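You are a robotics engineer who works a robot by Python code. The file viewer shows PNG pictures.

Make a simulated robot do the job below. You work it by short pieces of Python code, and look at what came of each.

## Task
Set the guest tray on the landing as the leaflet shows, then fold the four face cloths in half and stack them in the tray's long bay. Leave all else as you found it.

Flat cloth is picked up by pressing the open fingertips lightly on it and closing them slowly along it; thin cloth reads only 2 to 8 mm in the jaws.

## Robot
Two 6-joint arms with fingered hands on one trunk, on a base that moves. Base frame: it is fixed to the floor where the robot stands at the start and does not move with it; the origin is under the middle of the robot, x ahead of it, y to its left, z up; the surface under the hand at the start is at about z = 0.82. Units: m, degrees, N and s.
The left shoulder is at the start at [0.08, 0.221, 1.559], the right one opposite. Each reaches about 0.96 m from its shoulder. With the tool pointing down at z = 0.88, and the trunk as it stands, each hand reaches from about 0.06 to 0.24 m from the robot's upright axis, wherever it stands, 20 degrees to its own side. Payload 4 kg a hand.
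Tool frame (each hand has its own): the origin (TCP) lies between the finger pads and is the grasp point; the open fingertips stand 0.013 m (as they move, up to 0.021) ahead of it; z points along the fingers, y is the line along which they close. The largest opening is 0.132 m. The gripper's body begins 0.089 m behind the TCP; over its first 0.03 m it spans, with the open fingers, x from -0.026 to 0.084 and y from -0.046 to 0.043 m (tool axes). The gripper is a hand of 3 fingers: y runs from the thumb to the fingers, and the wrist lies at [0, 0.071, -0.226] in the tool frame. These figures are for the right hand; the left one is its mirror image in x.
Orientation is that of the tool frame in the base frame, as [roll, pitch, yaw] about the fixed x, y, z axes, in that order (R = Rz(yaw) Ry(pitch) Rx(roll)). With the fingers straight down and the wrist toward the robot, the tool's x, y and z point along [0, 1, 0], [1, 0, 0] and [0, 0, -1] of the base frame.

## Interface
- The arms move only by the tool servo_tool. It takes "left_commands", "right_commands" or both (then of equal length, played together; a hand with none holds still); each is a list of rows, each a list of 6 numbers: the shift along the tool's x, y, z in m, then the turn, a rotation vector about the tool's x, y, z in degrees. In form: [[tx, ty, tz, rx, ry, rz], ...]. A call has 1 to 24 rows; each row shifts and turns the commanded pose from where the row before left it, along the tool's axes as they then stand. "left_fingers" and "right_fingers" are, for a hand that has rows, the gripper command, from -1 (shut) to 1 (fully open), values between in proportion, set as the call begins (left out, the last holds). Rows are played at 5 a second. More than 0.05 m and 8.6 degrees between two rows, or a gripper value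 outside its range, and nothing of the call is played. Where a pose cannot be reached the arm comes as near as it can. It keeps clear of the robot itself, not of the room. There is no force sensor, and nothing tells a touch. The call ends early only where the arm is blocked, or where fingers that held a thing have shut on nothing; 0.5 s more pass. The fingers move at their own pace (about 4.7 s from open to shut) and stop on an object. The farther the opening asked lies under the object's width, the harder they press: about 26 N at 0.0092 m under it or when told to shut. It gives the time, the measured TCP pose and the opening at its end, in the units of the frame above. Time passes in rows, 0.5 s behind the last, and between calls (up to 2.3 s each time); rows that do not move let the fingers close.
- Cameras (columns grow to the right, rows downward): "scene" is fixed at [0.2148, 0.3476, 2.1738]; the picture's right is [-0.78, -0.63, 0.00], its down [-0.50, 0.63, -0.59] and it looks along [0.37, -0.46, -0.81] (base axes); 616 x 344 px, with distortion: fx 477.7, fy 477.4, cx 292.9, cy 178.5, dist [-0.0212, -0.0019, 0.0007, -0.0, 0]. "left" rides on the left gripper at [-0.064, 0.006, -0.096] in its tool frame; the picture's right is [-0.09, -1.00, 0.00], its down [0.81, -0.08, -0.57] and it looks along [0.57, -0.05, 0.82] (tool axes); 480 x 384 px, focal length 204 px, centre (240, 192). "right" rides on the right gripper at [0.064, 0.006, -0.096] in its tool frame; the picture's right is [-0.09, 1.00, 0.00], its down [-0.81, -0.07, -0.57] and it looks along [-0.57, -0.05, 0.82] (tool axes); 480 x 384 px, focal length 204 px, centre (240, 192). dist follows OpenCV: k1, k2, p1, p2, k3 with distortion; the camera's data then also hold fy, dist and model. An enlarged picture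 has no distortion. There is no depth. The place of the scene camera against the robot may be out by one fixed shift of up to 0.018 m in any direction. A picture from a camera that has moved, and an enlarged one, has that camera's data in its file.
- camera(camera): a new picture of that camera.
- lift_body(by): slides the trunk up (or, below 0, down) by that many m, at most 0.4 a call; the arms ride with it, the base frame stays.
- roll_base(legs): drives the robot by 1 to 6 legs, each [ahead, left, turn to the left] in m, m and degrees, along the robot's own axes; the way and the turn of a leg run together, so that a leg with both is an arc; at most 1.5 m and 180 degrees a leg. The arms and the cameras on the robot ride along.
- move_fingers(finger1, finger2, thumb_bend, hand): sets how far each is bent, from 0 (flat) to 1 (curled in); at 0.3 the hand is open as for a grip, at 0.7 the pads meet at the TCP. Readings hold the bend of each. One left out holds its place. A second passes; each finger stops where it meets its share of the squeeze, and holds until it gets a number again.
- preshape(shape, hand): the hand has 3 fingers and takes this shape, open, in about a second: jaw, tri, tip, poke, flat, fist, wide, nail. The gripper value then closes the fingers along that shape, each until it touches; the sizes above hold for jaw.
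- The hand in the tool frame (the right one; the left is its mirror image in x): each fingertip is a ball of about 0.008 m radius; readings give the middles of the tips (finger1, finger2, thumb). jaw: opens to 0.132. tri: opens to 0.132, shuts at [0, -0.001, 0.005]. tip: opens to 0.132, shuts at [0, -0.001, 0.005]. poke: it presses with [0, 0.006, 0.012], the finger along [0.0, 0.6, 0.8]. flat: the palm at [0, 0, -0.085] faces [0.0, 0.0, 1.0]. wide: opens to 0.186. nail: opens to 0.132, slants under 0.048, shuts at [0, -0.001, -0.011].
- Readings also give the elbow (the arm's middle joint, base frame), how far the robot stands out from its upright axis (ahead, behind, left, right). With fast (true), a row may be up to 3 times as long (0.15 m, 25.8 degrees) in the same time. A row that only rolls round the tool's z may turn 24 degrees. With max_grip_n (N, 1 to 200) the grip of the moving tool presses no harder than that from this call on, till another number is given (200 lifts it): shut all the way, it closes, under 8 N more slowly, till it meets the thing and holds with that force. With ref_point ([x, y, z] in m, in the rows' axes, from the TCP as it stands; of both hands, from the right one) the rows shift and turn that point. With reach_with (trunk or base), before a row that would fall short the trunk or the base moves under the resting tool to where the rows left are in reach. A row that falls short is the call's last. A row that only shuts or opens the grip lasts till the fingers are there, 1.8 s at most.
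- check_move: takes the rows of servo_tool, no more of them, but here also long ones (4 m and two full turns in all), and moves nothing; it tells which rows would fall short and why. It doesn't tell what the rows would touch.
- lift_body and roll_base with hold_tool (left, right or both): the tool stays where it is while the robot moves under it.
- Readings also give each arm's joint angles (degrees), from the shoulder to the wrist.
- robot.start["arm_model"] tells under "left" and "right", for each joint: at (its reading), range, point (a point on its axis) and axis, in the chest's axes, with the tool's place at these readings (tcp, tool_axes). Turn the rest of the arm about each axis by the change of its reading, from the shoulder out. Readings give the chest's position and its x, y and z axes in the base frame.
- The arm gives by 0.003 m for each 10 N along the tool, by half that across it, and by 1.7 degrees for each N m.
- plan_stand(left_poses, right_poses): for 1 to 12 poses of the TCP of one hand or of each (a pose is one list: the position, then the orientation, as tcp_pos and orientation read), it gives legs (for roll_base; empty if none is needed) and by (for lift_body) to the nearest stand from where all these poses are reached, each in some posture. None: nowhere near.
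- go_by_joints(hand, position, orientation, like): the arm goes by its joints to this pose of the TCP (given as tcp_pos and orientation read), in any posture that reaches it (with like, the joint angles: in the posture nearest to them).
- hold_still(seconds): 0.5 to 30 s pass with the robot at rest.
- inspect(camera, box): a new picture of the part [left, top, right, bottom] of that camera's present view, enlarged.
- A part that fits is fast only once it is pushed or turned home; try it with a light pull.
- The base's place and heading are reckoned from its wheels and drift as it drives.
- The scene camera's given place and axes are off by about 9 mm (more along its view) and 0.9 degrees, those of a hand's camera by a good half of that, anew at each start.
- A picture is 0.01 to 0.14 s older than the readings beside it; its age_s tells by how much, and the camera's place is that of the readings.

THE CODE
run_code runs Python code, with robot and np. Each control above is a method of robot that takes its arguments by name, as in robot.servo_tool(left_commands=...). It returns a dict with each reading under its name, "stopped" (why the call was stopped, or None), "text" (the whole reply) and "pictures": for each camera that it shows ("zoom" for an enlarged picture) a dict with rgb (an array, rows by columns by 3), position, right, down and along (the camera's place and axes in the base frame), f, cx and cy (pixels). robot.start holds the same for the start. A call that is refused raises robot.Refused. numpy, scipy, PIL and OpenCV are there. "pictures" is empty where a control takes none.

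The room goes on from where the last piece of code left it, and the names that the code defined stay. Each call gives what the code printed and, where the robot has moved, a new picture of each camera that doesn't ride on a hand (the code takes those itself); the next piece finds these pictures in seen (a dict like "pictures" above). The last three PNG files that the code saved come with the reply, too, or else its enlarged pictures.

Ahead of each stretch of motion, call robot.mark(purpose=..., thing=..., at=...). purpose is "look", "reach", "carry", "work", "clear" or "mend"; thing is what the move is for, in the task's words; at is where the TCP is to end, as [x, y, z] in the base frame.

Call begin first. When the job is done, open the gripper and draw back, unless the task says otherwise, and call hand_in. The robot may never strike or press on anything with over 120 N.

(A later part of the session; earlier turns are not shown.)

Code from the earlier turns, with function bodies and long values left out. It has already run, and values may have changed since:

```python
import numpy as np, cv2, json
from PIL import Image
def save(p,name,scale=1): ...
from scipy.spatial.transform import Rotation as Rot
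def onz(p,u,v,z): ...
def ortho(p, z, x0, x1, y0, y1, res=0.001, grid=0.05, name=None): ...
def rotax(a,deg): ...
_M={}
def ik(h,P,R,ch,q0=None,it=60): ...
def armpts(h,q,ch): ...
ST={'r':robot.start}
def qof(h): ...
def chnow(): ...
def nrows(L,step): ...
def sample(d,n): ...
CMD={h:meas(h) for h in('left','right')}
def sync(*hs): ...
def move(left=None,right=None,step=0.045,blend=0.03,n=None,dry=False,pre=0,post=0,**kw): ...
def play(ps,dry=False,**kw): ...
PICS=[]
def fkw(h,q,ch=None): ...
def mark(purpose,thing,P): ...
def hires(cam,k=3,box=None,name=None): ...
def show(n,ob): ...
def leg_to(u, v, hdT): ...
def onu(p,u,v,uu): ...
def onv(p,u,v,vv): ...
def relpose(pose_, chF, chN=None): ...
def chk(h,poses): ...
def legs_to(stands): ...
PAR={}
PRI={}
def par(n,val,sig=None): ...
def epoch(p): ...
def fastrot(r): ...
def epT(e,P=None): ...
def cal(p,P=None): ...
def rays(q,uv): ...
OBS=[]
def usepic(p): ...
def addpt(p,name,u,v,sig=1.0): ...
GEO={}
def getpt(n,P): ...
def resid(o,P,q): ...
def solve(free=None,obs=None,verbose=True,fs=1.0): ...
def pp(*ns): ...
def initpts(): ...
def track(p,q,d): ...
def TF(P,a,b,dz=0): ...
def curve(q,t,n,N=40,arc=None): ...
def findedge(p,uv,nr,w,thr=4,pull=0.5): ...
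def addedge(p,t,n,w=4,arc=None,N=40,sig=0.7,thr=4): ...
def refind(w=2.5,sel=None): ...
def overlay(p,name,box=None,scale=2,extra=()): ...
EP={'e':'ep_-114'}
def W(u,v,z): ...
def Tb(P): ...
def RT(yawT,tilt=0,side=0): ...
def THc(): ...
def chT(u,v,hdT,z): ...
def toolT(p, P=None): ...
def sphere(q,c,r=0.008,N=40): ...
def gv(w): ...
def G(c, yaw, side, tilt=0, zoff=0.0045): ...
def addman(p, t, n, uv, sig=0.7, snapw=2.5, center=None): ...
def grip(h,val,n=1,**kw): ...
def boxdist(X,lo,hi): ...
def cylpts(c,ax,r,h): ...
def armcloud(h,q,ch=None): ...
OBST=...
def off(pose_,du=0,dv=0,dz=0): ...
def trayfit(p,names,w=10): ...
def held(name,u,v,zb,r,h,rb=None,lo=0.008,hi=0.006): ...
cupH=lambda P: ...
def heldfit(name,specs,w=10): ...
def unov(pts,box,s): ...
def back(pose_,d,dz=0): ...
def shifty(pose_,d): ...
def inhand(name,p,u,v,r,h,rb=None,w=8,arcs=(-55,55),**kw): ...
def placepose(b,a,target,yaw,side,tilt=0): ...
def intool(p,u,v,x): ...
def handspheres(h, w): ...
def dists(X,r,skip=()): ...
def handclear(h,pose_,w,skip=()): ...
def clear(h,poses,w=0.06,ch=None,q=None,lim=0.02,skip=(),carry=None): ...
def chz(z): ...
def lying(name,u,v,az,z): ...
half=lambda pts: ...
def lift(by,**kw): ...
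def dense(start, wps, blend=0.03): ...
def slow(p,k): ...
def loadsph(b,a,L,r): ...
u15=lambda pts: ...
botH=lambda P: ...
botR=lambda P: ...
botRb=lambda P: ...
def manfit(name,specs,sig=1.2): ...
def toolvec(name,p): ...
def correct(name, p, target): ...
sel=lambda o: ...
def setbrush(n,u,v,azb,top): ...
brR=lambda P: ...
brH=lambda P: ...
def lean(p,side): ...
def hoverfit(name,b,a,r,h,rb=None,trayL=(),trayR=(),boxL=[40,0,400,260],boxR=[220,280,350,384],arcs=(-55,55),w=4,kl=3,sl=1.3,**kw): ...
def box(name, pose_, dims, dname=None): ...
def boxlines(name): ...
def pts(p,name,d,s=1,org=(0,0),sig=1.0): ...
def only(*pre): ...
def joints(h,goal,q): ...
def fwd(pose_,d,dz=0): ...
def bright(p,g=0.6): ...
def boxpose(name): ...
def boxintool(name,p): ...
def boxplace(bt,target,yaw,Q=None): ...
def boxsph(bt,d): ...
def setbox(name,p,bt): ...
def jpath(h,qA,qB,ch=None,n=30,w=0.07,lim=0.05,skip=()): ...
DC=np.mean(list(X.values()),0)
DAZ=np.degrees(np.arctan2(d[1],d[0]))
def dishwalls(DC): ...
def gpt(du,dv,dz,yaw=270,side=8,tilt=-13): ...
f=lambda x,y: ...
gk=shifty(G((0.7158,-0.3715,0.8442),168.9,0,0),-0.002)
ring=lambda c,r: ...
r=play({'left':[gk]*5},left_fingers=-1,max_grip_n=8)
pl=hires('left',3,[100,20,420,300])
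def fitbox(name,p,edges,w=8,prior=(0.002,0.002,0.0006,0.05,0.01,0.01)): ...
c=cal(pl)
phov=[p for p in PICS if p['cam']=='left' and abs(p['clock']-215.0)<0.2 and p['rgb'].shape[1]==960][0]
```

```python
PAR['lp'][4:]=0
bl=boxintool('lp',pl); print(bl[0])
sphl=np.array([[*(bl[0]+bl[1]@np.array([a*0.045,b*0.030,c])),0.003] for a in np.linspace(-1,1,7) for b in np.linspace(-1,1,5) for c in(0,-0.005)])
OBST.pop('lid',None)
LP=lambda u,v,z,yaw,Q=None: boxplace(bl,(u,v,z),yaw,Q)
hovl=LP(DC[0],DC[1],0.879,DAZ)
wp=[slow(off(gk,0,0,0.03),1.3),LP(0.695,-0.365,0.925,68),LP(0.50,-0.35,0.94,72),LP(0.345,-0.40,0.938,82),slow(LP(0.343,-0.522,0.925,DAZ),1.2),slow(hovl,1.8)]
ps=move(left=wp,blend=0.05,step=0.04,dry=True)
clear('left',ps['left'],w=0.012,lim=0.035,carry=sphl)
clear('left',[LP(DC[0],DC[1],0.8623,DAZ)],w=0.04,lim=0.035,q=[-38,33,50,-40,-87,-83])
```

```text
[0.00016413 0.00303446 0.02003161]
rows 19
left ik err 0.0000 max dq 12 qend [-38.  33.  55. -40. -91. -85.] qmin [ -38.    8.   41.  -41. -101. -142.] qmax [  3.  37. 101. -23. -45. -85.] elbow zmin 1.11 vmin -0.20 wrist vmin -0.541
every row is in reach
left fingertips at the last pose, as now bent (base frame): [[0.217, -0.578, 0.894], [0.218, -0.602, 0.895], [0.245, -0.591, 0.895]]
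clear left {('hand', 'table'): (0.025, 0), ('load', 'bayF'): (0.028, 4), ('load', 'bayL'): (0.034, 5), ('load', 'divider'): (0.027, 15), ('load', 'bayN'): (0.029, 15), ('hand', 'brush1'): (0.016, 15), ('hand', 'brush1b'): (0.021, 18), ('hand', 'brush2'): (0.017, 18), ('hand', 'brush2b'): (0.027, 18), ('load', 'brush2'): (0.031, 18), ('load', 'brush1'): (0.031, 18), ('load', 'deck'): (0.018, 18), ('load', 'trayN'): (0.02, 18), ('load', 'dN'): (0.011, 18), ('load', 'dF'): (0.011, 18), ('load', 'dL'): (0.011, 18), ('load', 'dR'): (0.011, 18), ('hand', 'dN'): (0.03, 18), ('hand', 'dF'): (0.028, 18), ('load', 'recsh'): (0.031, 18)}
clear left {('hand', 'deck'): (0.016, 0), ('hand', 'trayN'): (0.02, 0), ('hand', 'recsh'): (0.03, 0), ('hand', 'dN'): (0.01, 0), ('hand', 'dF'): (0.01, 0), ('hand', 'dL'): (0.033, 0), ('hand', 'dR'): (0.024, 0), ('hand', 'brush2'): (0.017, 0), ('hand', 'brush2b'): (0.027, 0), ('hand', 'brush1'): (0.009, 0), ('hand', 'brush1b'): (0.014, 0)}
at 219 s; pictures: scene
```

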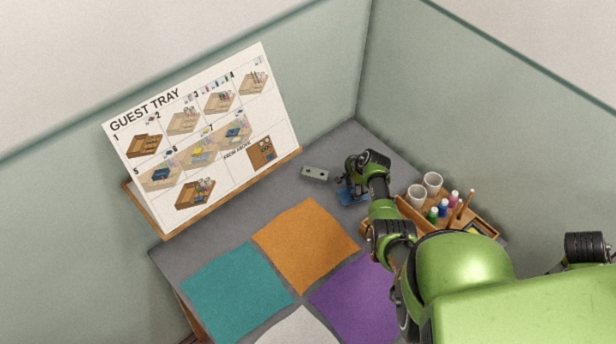

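```python
wp=[slow(off(gk,0,0,0.03),1.3),LP(0.695,-0.365,0.925,68),LP(0.50,-0.345,0.942,72),LP(0.328,-0.385,0.94,82),slow(LP(0.330,-0.522,0.928,DAZ),1.2),slow(hovl,1.8)]
ds=dense(CMD['left'],wp,0.05); ps={'left':sample(ds,nrows(ds[0][-1],0.04))}
clear('left',ps['left'],w=0.012,lim=0.028,carry=sphl)
mark('carry','lid',LP(DC[0],DC[1],0.8623,DAZ)[0])
r=play(ps)
pl=hires('left',3,[100,20,420,300]); setbox('lp',pl,bl)
dl=[l for l in boxlines('dish') if l[1].endswith('t') or '_v' in l[1]]; ll=[l for l in boxlines('lp') if l[1].endswith('b')]
overlay(pl,'l.png',scale=1.1,extra=dl+ll)
pr=hires('right',6,[190,200,330,320]); overlay(pr,'r.png',scale=1.2,extra=dl+ll)
```

```text
clear left {('hand', 'table'): (0.025, 0), ('hand', 'brush1'): (0.017, 19), ('hand', 'brush2'): (0.017, 19), ('hand', 'brush1b'): (0.021, 19), ('load', 'trayN'): (0.02, 19), ('load', 'dN'): (0.011, 19), ('load', 'dF'): (0.011, 19), ('load', 'dL'): (0.011, 19), ('load', 'dR'): (0.011, 19), ('hand', 'brush2b'): (0.027, 19), ('load', 'deck'): (0.018, 19)}
left T [ 0.3505 -0.5266  0.8985] err mm [-0.6 -0.3 -0.5] deg 0.27 w 0.0102 q [-38.  32.  56. -40. -92. -85.]
stopped None clock 223.4 chest z 1.4738
predicted [ 0.3476 -0.5272  0.8785  1.5667  0.0024 -0.0031]
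at 223 s; pictures: scene, l.png, r.png
```

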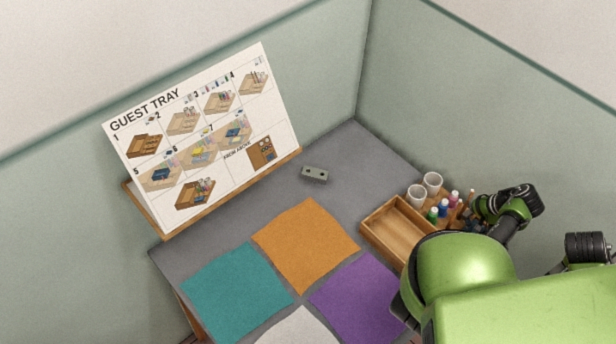

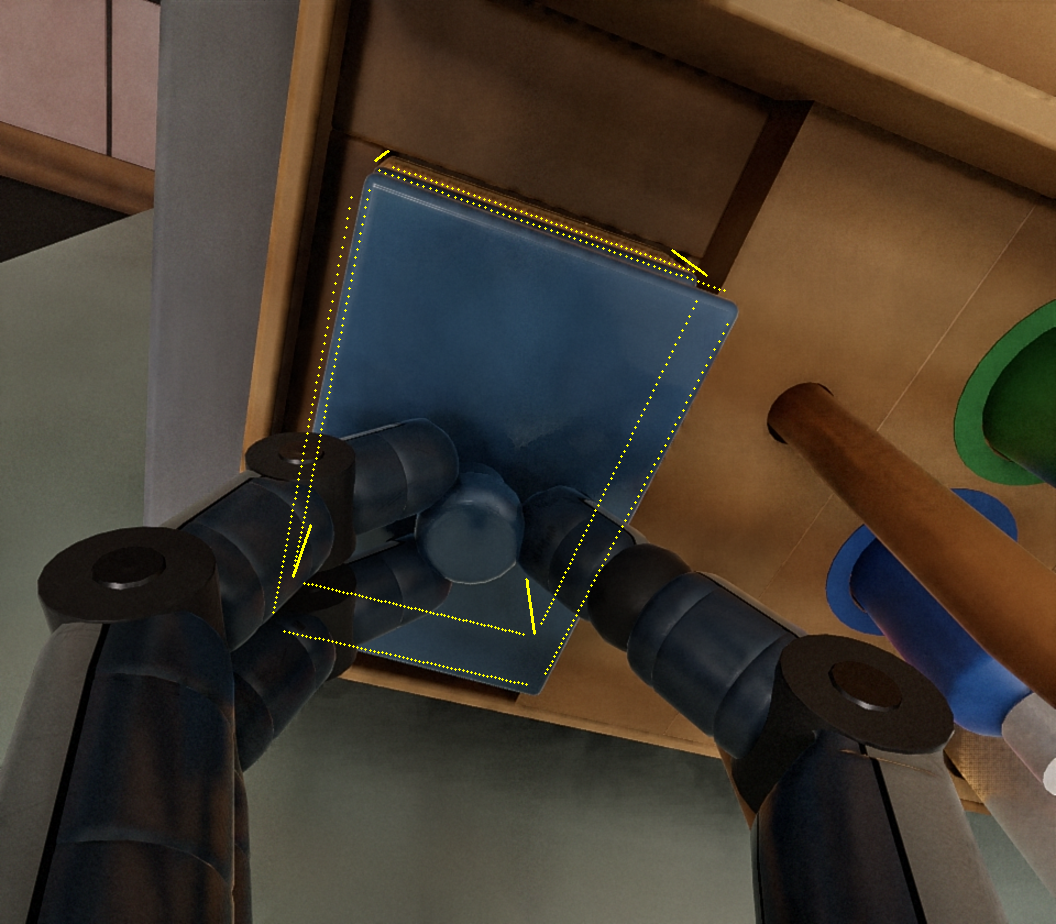

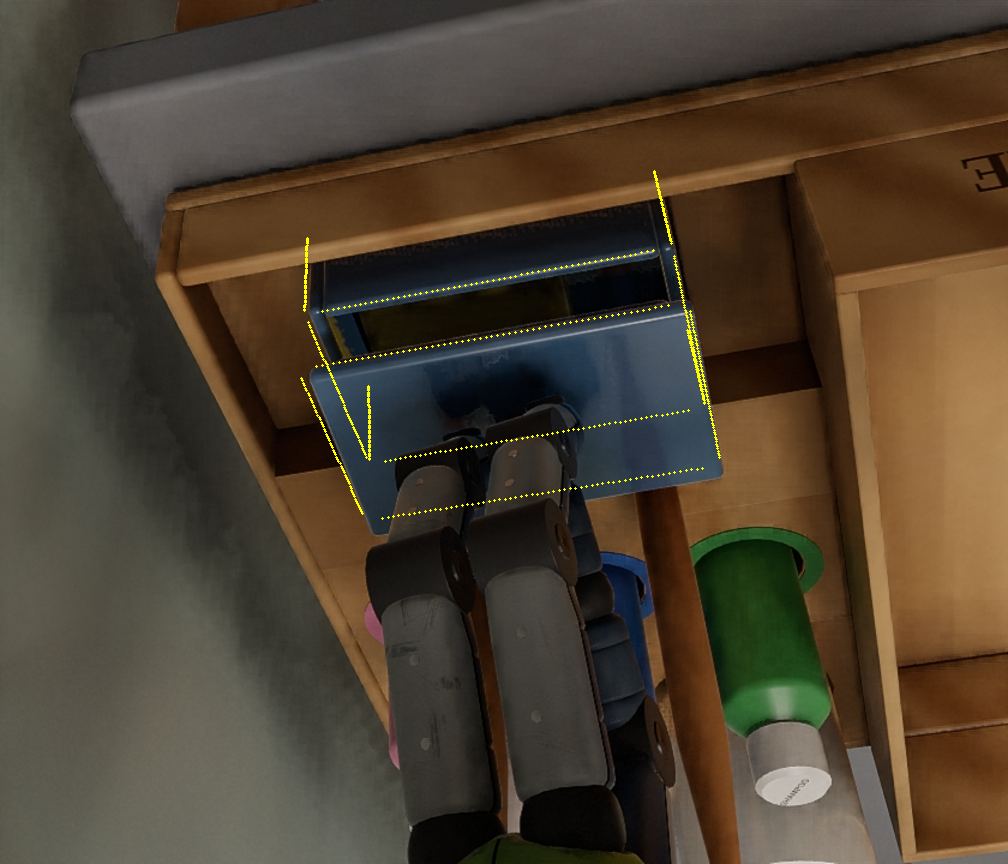

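```python
OBS[:]=[o for o in OBS if not o['n'].startswith(('lp_','dish_'))]
PRI['lp']=(PAR['lp'].copy(),np.array([0.002,0.002,0.002,0.05,0.04,0.04]))
for ww in(7,2.5):
    for e,arc in(('a+b',None),('a-b',(0.05,0.62)),('b+b',(0.65,0.95)),('b-b',(0.57,0.95)),('b-b',(0.03,0.2))): addedge(pl,'line','lp_'+e,w=ww,arc=arc,thr=2.5)
    solve(['lp'],only('lp_'))
pp('lp')
pz=hires('left',6,[190,55,350,135]); q=dict(pz); 
overlay(pz,'a0.png',scale=1.3,extra=dl+ll); im=np.array(Image.open('a0.png')); Image.fromarray((255*(im/255.)**0.6).astype(np.uint8)).save('a.png')
overlay(pr,'b0.png',box=[230,140,630,460],scale=3,extra=dl+ll); im=np.array(Image.open('b0.png')); Image.fromarray((255*(im/255.)**0.6).astype(np.uint8)).save('b.png')
overlay(pl,'c.png',box=[230,120,720,650],scale=2)
```

```text
iters 14 bad [(202, 'lp_a+b', 2.7)]
iters 10 bad []
lp [0.3479, -0.5268, 0.8788, 1.547, -0.0102, 0.0383] sd [0.1, 0.1, 0.2, 1.4, 11.0, 2.9]
at 223 s; pictures: b0.png, b.png, c.png
```

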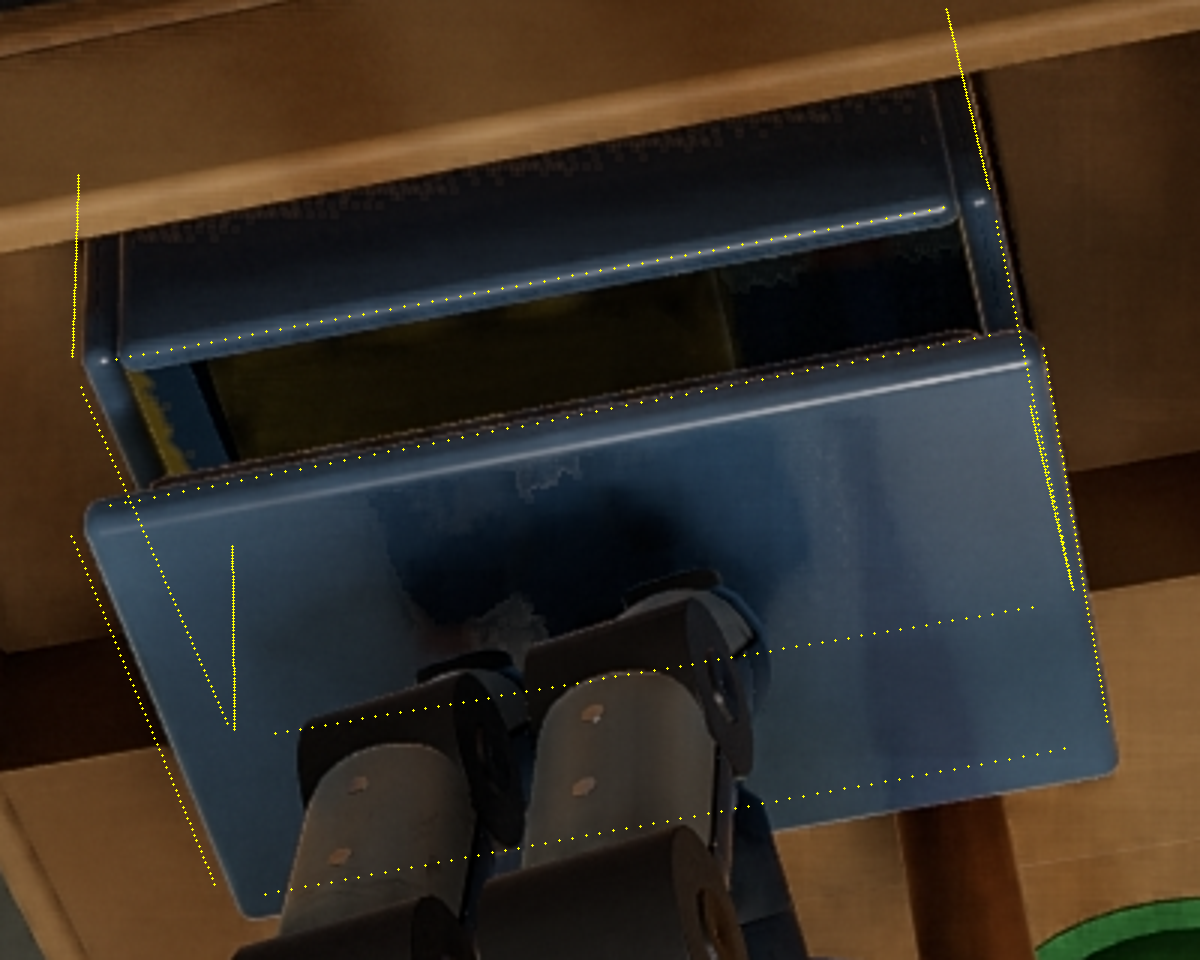

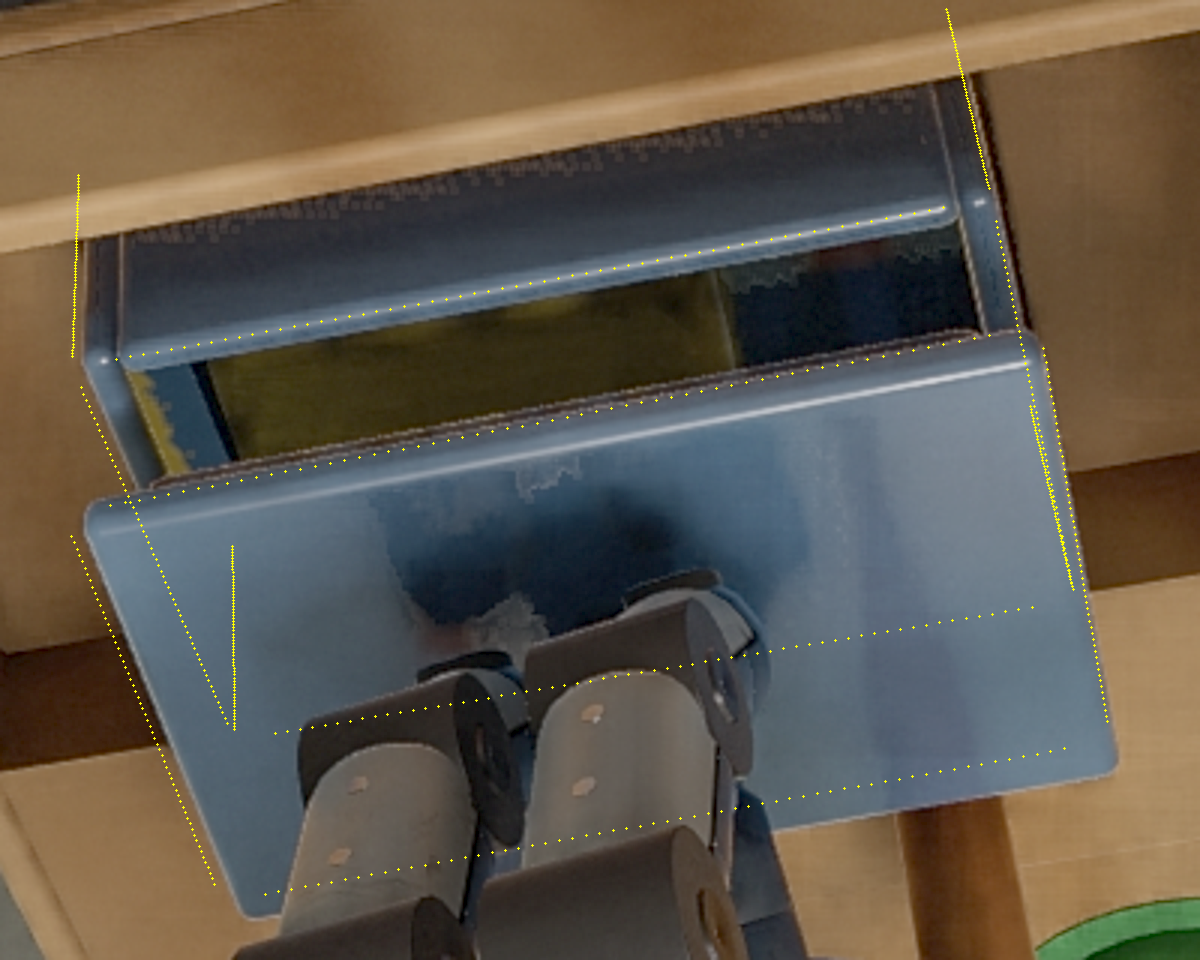

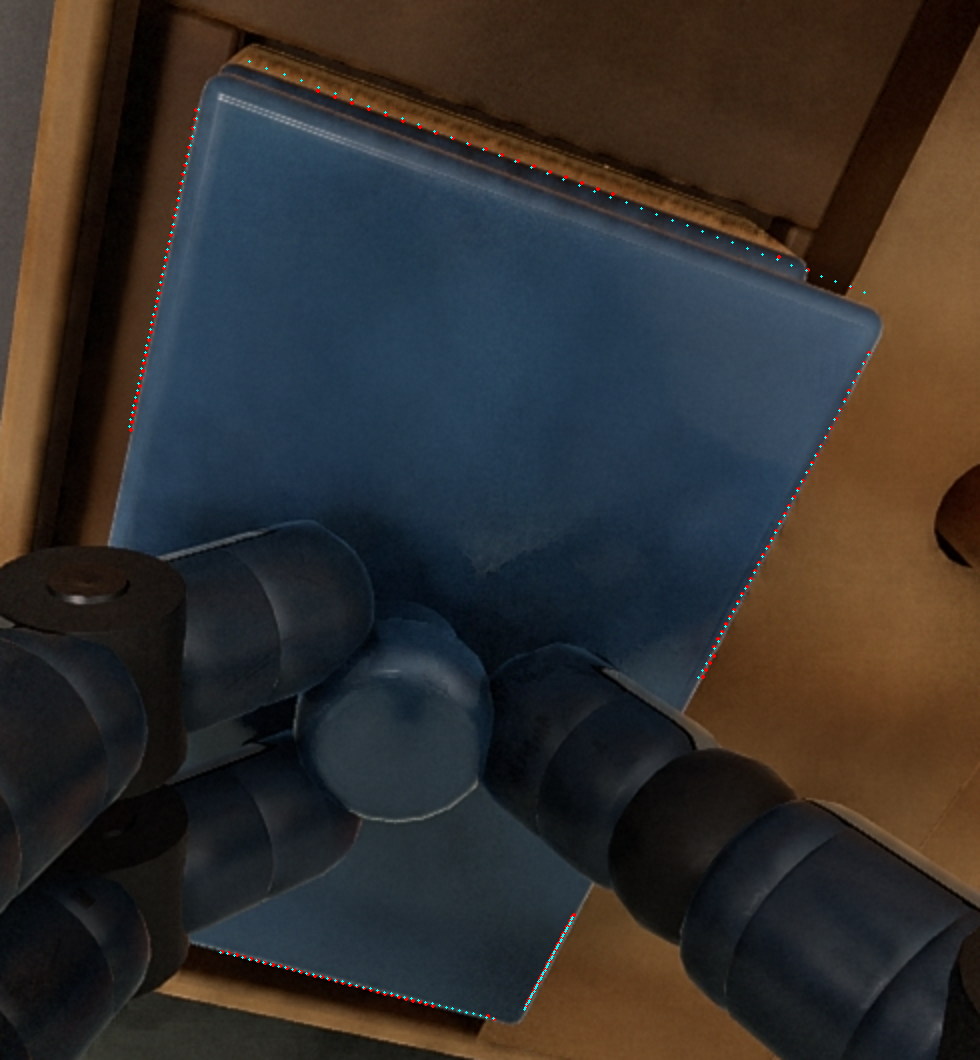

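```python
def rim(name,pose_,dims,r=0.002):
    box(name,pose_,list(dims)+[0.0])
    for k in('a+','a-','b+','b-'):
        GEO[f'{name}_c{k}']=(lambda P,k=k:(*GEO[f'{name}_{k}b'](P),r))
rim('dr',[DC[0],DC[1],DC[2],np.radians(DAZ),0,0],[0.0916,0.0616]); PRI['drD']=(PAR['drD'].copy(),np.array([3e-4,3e-4,1e-6]))
rim('lr',list(PAR['lp'][:3])+[1.555,0,0],[0.0925,0.0622]); PRI['lrD']=(PAR['lrD'].copy(),np.array([1e-3,1e-3,1e-6]))
exr=[('cyl',f'{n}_c{k}') for n in('dr','lr') for k in('a+','a-','b+','b-')]
def ov2(p,name,g=0.6,**kw):
    old=p['rgb']; p['rgb']=(255*(old/255.)**g).astype(np.uint8); overlay(p,name,**kw); p['rgb']=old
OBS[:]=[o for o in OBS if not o['n'].startswith(('lp_','dish_'))]
ov2(pz,'a.png',scale=1.3,extra=exr); ov2(pr,'b.png',box=[230,140,630,460],scale=3,extra=exr)
```

```text
at 223 s; pictures: a.png, b.png
```

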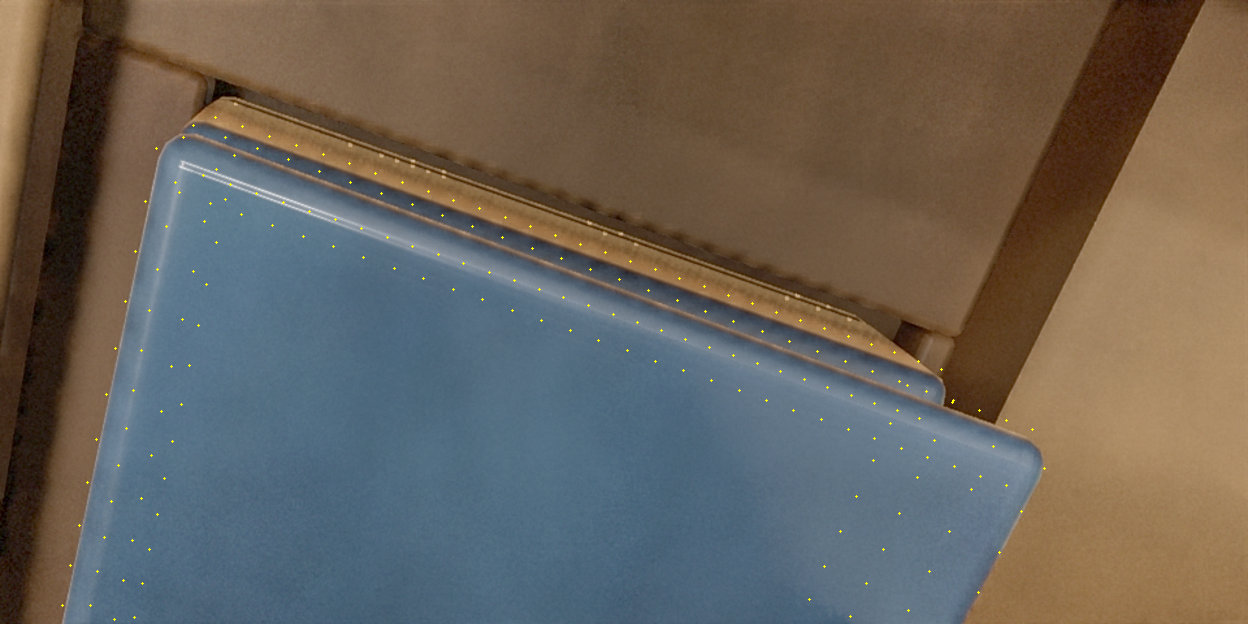

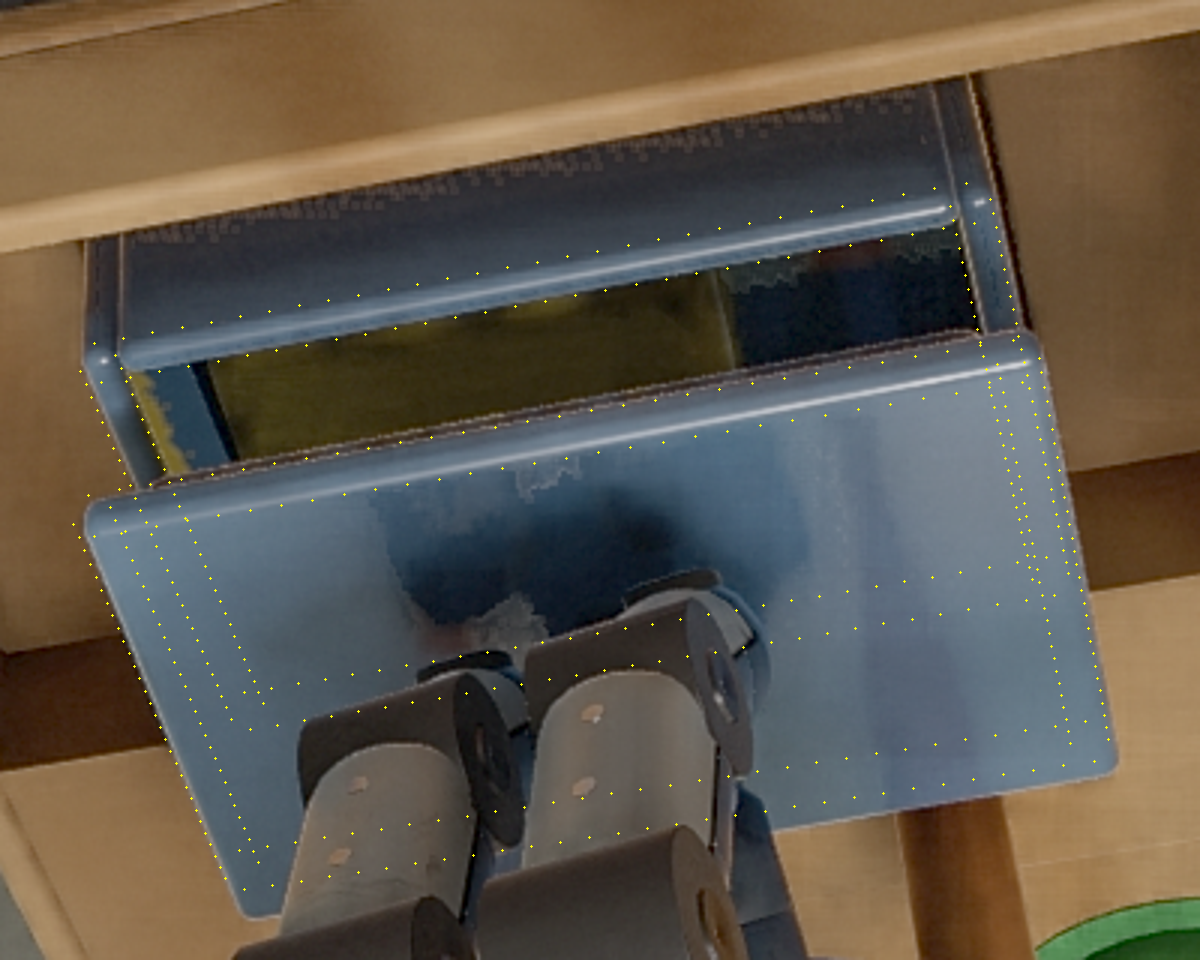

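```python
OBS[:]=[o for o in OBS if not o['n'].startswith(('lr_','dr_'))]
def seg(a,b,n=8): return np.linspace(a,b,n)
def am(p,n,a,b,org,s,sw=2.0): addman(p,'cyl',n,unov(seg(a,b),org,s),snapw=sw)
am(pz,'lr_ca+',(215,141),(1010,430),(0,0),1.3,3)
am(pz,'lr_cb+',(153,185),(70,600),(0,0),1.3,3)
am(pz,'lr_cb-',(1035,482),(975,600),(0,0),1.3,3)
am(pz,'dr_ca+',(225,127),(900,362),(0,0),1.3,3)
am(pl,'lr_cb-',(800,480),(705,668),(230,120),2); am(pl,'lr_cb-',(580,900),(530,1005),(230,120),2)
am(pl,'lr_ca-',(215,951),(495,1019),(230,120),2); am(pl,'lr_cb+',(150,350),(115,530),(230,120),2)
am(pr,'lr_ca-',(95,555),(232,895),(230,140),3); am(pr,'lr_ca+',(1047,380),(1114,735),(230,140),3)
am(pr,'lr_cb-',(790,829),(1095,778),(230,140),3); am(pr,'lr_cb+',(200,483),(950,344),(230,140),3,0)
am(pr,'dr_ca-',(90,385),(128,478),(230,140),3); am(pr,'dr_ca+',(1002,225),(1022,318),(230,140),3); am(pr,'dr_ca+',(962,235),(981,325),(230,140),3)
am(pr,'dr_cb+',(220,359),(930,230),(230,140),3)
# corner balls of the dish's end wall
GEO['dr_p1']=lambda P:GEO['dr_+-b'](P)
addpt(pz,'dr_+-b',*unov([(924,391)],(0,0),1.3)[0],1.5)
addpt(pr,'dr_-+b',*unov([(103,358)],(230,140),3)[0],1.5); addpt(pr,'dr_++b',*unov([(978,203)],(230,140),3)[0],1.5)
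PRI['dr']=(PAR['dr'].copy(),np.array([0.0007,0.0007,0.0005,0.003,1e-3,1e-3])); PRI['lr']=(PAR['lr'].copy(),np.array([0.002,0.002,0.002,0.05,0.04,0.04]))
kp=['pp_left_%s'%pl['clock'],'pp_right_%s'%pr['clock']]
solve(['dr','lr','drD','lrD']+kp,only('dr_','lr_')); pp('dr','lr','drD','lrD',*kp)
ov2(pz,'a.png',scale=1.3); ov2(pr,'b.png',box=[230,140,630,460],scale=3)
```

```text
iters 9 bad [(206, 'dr_+-b', 2.4)]
dr [0.3478, -0.5271, 0.858, 1.5685, -0.0001, -0.0002] sd [0.4, 0.3, 0.4, 1.4, 1.0, 1.0]
lr [0.3475, -0.5266, 0.88, 1.5582, -0.0511, 0.0118] sd [0.4, 0.3, 0.4, 1.6, 3.4, 3.4]
drD [0.0917, 0.0618, 0.0] sd [0.2, 0.3, 0.0]
lrD [0.0921, 0.0613, 0.0] sd [0.2, 0.2, 0.0]
pp_left_223.4 [0.0, 0.0005, 0.0004, 0.0001, -0.0001, 0.0] sd [0.4, 0.3, 0.4, 0.8, 0.8, 0.8]
pp_right_223.4 [0.0002, -0.0004, -0.0002, -0.0003, 0.0002, -0.0002] sd [0.4, 0.4, 0.4, 0.7, 0.7, 0.7]
at 223 s; pictures: a.png, b.png
```

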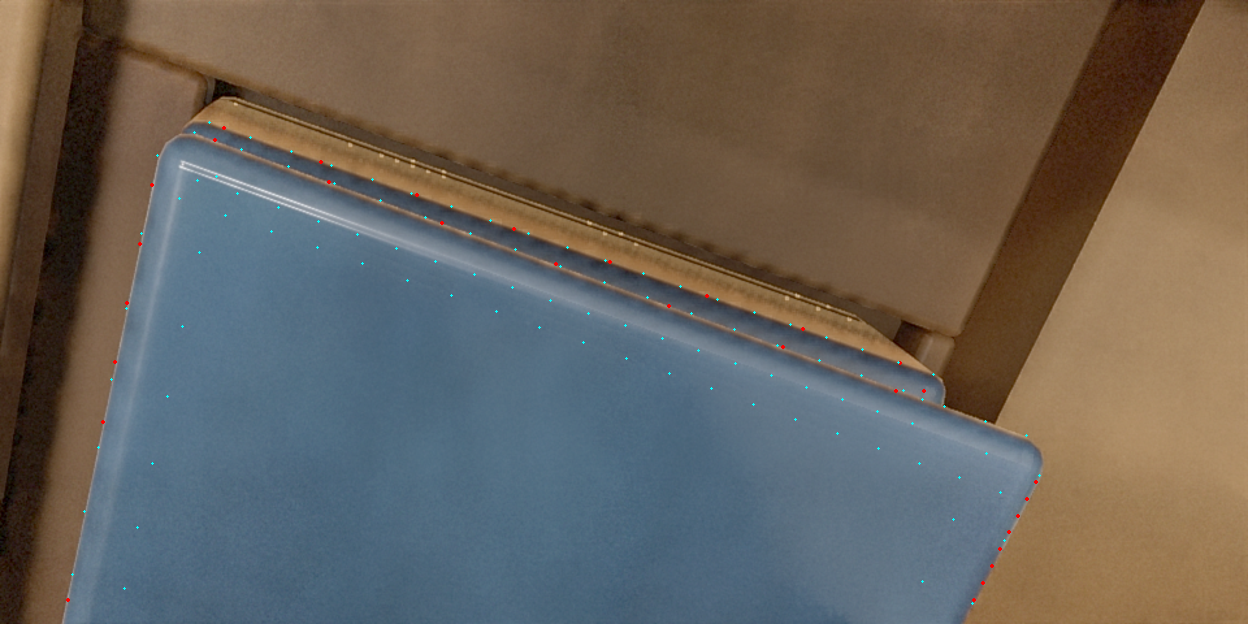

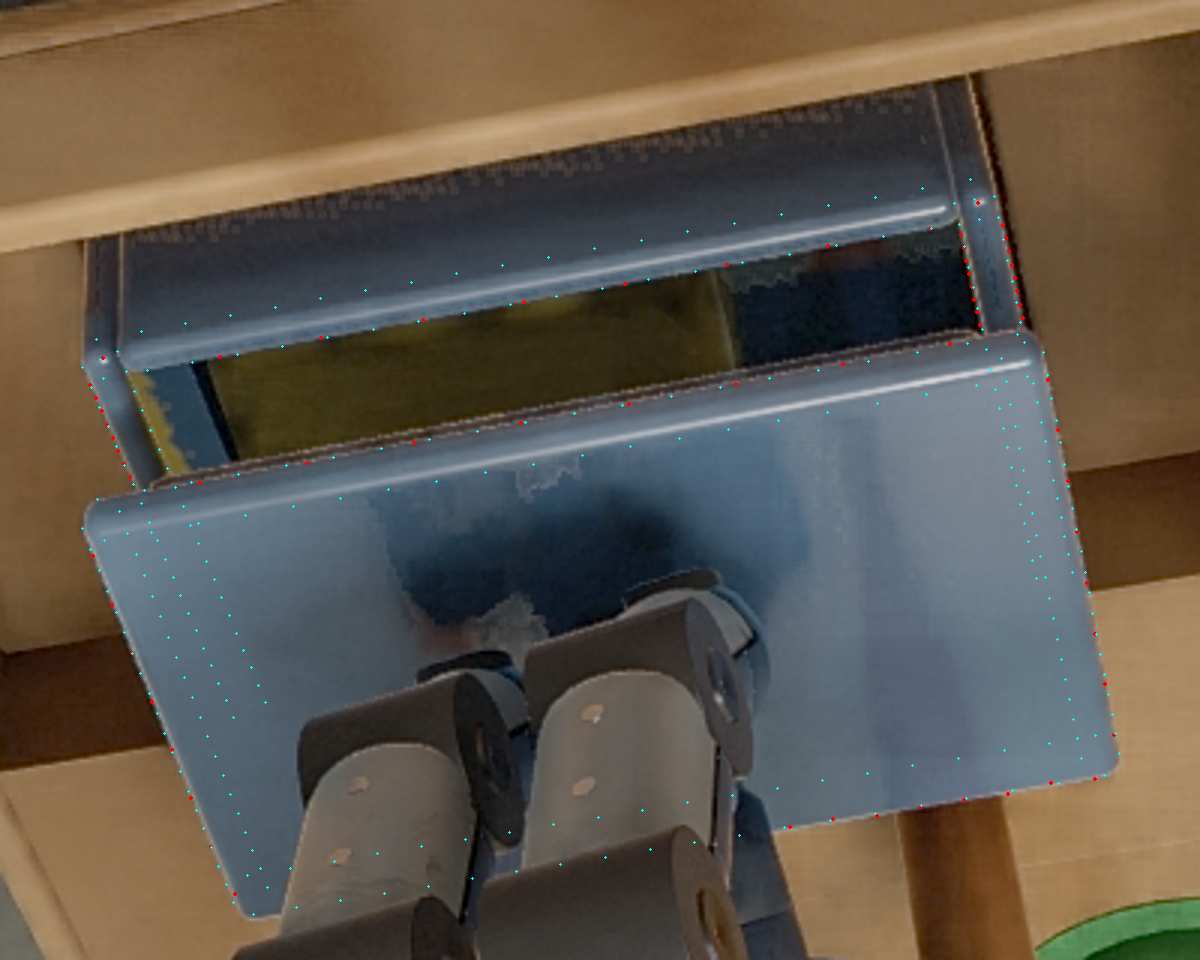

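```python
bl2=boxintool('lr',pl)
o_,R_=toolT(pl); cmdT=(Tb(CMD['left'][0]),epT(EP['e'])[0]@CMD['left'][1])
# correction = wanted true tool pose minus present true tool pose, applied to the present command
Q=rotax([0,0,1],np.degrees(PAR['dr'][3]))@fastrot(np.array([-0.015,0.003,0])); Rw=Q@bl2[1].T; ow=PAR['dr'][:3]+[0,0,0.0037]-Rw@bl2[0]
dR=Rw@R_.T; Re=epT(EP['e'])[0]
gl=(W(*(cmdT[0]+ow-o_)),Re.T@dR@cmdT[1]); print(Tb(gl[0]),np.degrees(Rot.from_matrix(dR).as_rotvec()))
clear('left',[gl],w=0.028,lim=0.02)
r=move(left=[off(gl,0,0,0.011),slow(gl,1.6)],step=0.008,post=1)
pl=hires('left',3,[100,20,420,300]); pr=hires('right',6,[190,200,330,320])
save(bright(pl,0.7),'l.png'); ov2(pr,'b.png',box=[230,140,630,460],scale=3)
```

```text
[ 0.3520555  -0.52696799  0.88066786] [0.52214791 2.06197261 0.58642515]
clear left {('hand', 'deck'): (0.016, 0), ('hand', 'dN'): (0.011, 0), ('hand', 'dF'): (0.008, 0), ('hand', 'brush2'): (0.012, 0), ('hand', 'brush1'): (0.011, 0), ('hand', 'brush1b'): (0.015, 0)}
left T [ 0.3517 -0.5276  0.8811] err mm [-0.4 -0.7  0.4] deg 0.14 w 0.0105 q [-37.  33.  51. -38. -89. -84.]
stopped None clock 224.7 chest z 1.4738
at 225 s; pictures: scene, l.png, b.png
```

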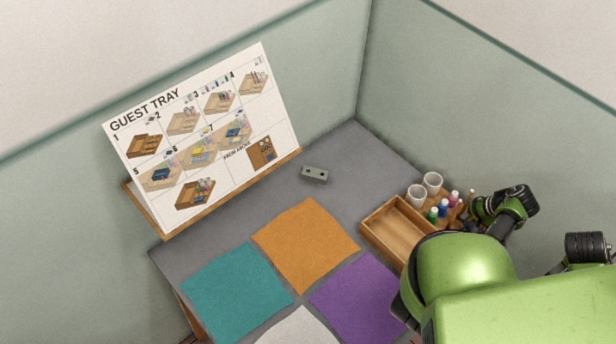

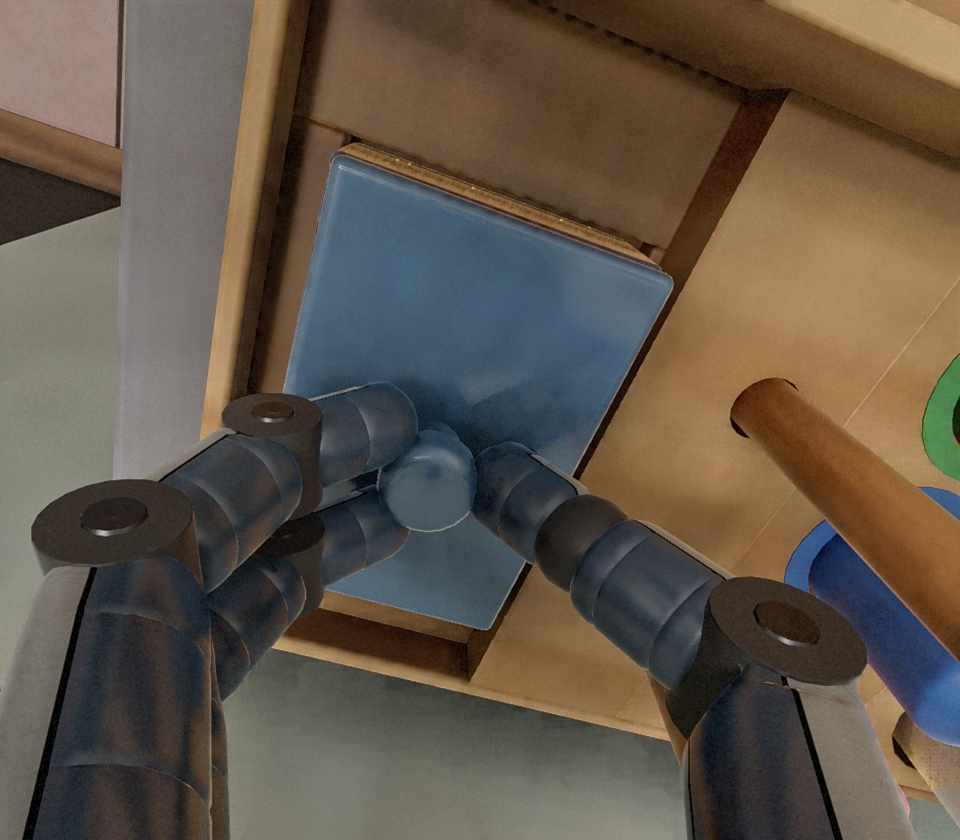

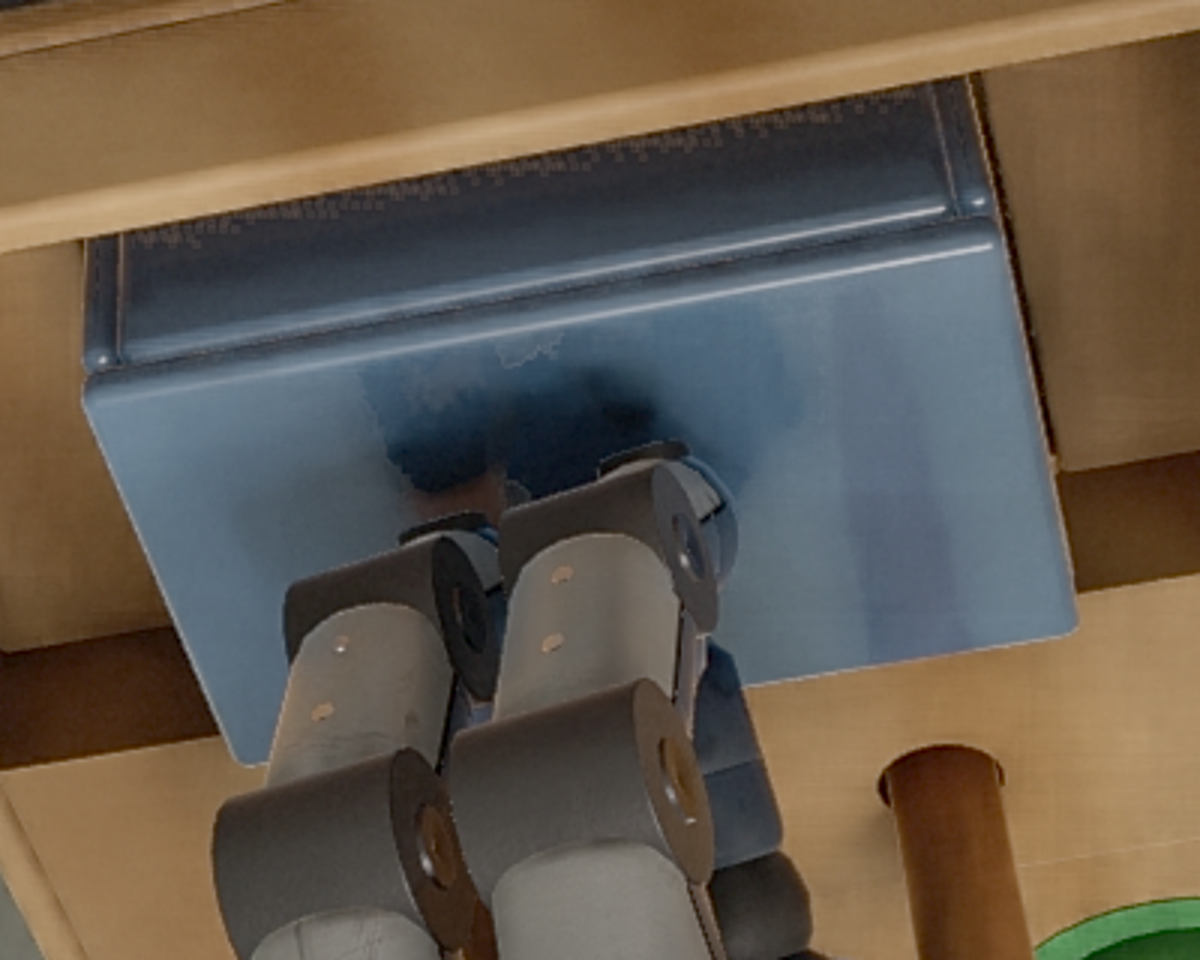

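```python
mark('clear','lid',off(gl,-0.02,0.15,0.08)[0])
r=play({'left':[gl]*2},left_fingers=gv(0.029))
pl=hires('left',3,[100,20,420,300]); pr=hires('right',6,[190,200,330,320])
OBS[:]=[o for o in OBS if not o['n'].startswith(('lr_','dr_'))]
PAR['lr'][:]=[0.3478,-0.5274,0.862,1.5685,0,0]; PRI['lr']=(PAR['lr'].copy(),np.array([0.002,0.002,0.002,0.05,0.04,0.04]))
ov2(pl,'l.png',scale=1.2,extra=exr[4:]); ov2(pr,'b.png',box=[230,140,630,460],scale=3,extra=exr[4:])
```

```text
left T [ 0.3515 -0.5276  0.8808] err mm [-0.6 -0.6  0.1] deg 0.14 w 0.0273 q [-37.  33.  51. -38. -89. -84.]
stopped None clock 226.0 chest z 1.4738
at 226 s; pictures: scene, l.png, b.png
```

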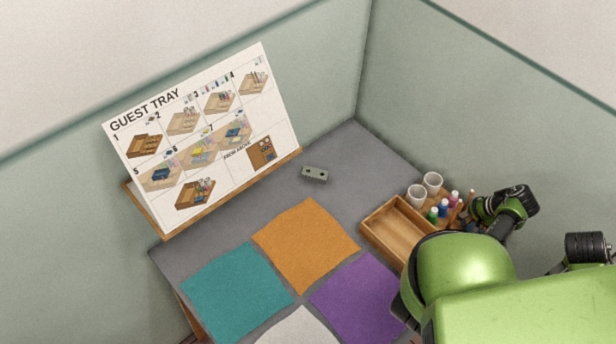

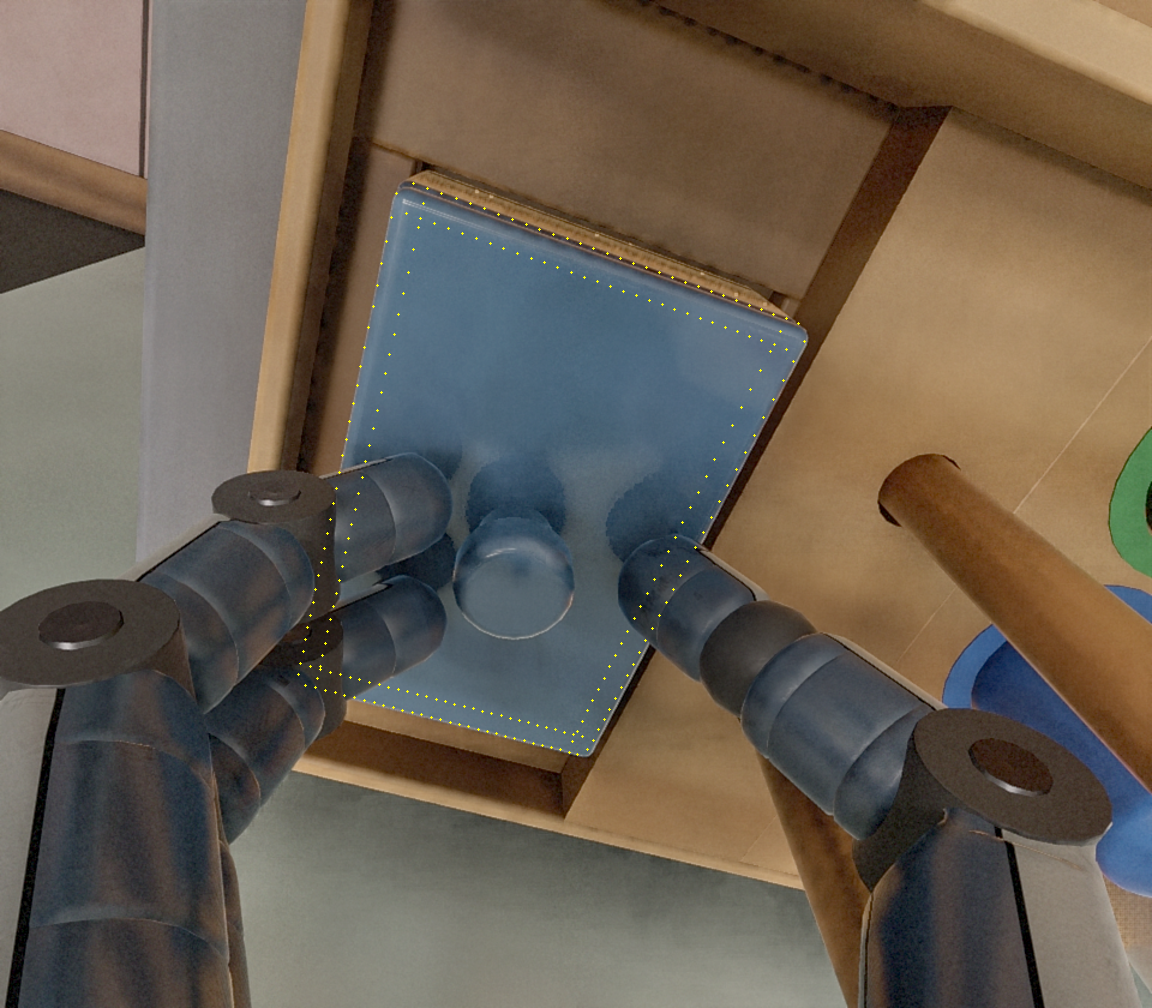

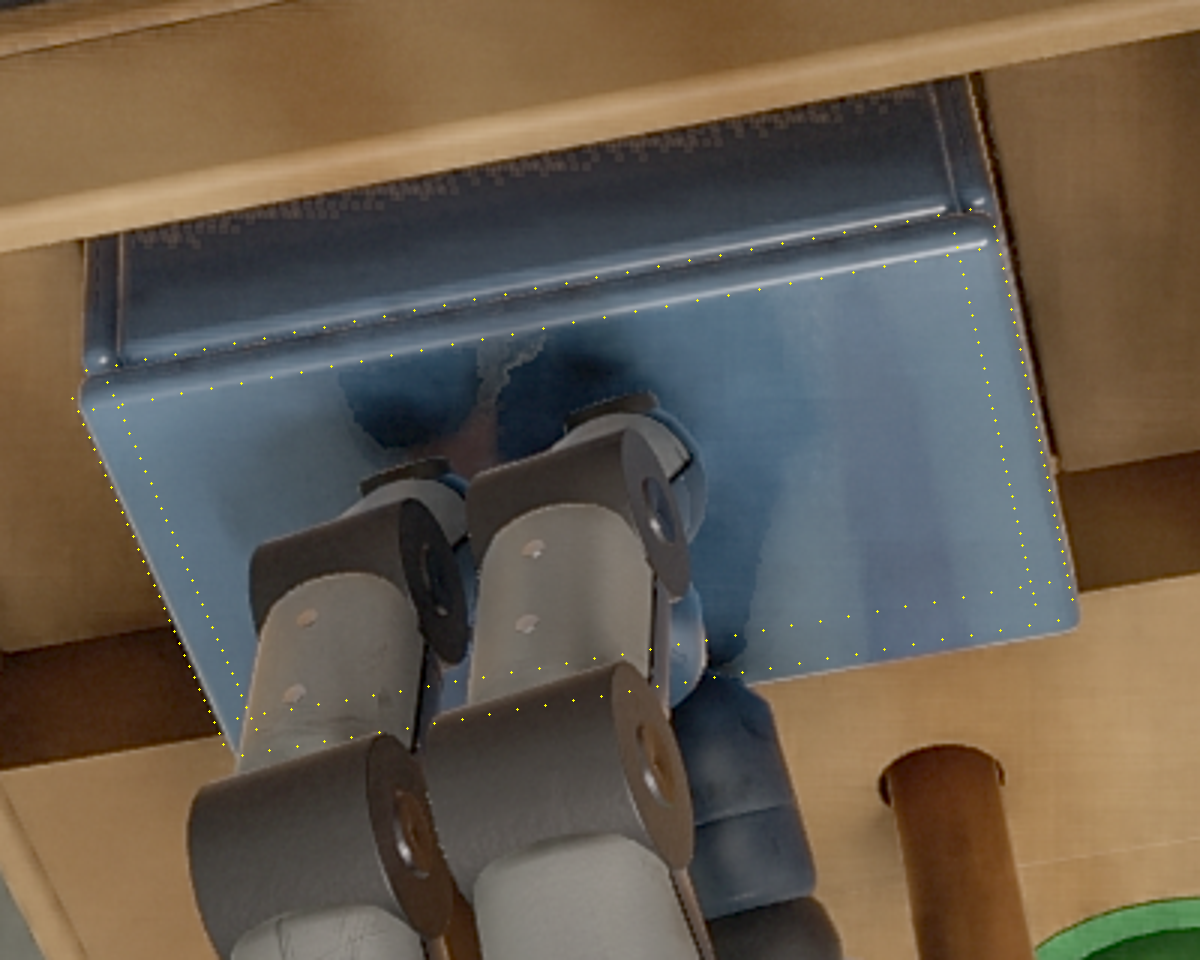

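```python
print(_M['right']['rng'])
for h in('left','right'):
    print(h,Tb(np.array(armpts(h,qof(h),chnow())[0])).round(3).tolist())
ps_=hires('scene',3,[130,150,480,344]); o=ortho(cal(ps_),0.8255,0.25,0.86,-0.48,0.30,res=0.0008,grid=0.05,name='a.png')
import time; t=time.time(); ik('left',*CMD['left'],chnow(),[0,30,70,0,-60,-100]); print(time.time()-t)
print({k:v for k,v in ST['r'].items() if k not in('pictures','text')})
```

```text
[[-107.  107.]
 [ -66.  124.]
 [   2.  147.]
 [-164.  164.]
 [-115.  115.]
 [-172.  172.]]
left [[0.212, 0.029, 1.578], [0.211, 0.028, 1.474], [0.244, -0.208, 1.182], [0.258, -0.312, 1.133], [0.289, -0.541, 1.11], [0.331, -0.531, 1.055]]
right [[-0.1, -0.284, 1.578], [-0.1, -0.284, 1.474], [-0.146, -0.252, 1.101], [-0.054, -0.318, 1.124], [0.11, -0.433, 1.243], [0.102, -0.477, 1.189]]
0.0018591880798339844
{'stopped': None, 'clock': 226.0, 'left_tcp_pos': [0.2323, -0.5918, 0.8808], 'left_orientation': [178.1, 1.0, -90.0], 'left_grip_width': 0.0273, 'left_shape': 'jaw', 'left_bend': [0.61, 0.61, 0.62], 'left_fingertips': [[-0.0118, 0.0217, 0.0054], [0.0121, 0.0216, 0.0054], [0.0004, -0.0226, 0.0041]], 'left_joint angles': [-37.3, 33.4, 0.0, 50.8, -37.9, -89.0, -83.5], 'left_elbow': [0.195, -0.258, 1.182], 'right_tcp_pos': [-0.0097, -0.5159, 1.0154], 'right_orientation': [179.7, -0.1, 157.4], 'right_grip_width': 0.132, 'right_shape': 'jaw', 'right_bend': [0.3, 0.3, 0.3], 'right_fingertips': [[0.0124, 0.0741, 0.005], [-0.0109, 0.0748, 0.0044], [0.0003, -0.0749, 0.0048]], 'right_joint angles': [-9.8, -14.4, 0.0, 134.9, -36.1, -99.1, -127.6], 'right_elbow': [-0.195, -0.218, 1.101], "left joints allow a turn about the tool's z of": [80.0, -40.0], 'trunk travel left (down, up)': [-0.727, 0.113], 'robot x, y, heading': [-0.0114, -0.0717, -57.0],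 'stands out': [0.62, 0.29, 0.32, 0.31], 'chest position': [-0.0144, -0.076, 1.4738], 'chest axes': [[0.5414, -0.8408, -0.0019], [0.8408, 0.5414, 0.0009], [0.0003, -0.0021, 1.0]]}
at 226 s; pictures: a.png
```

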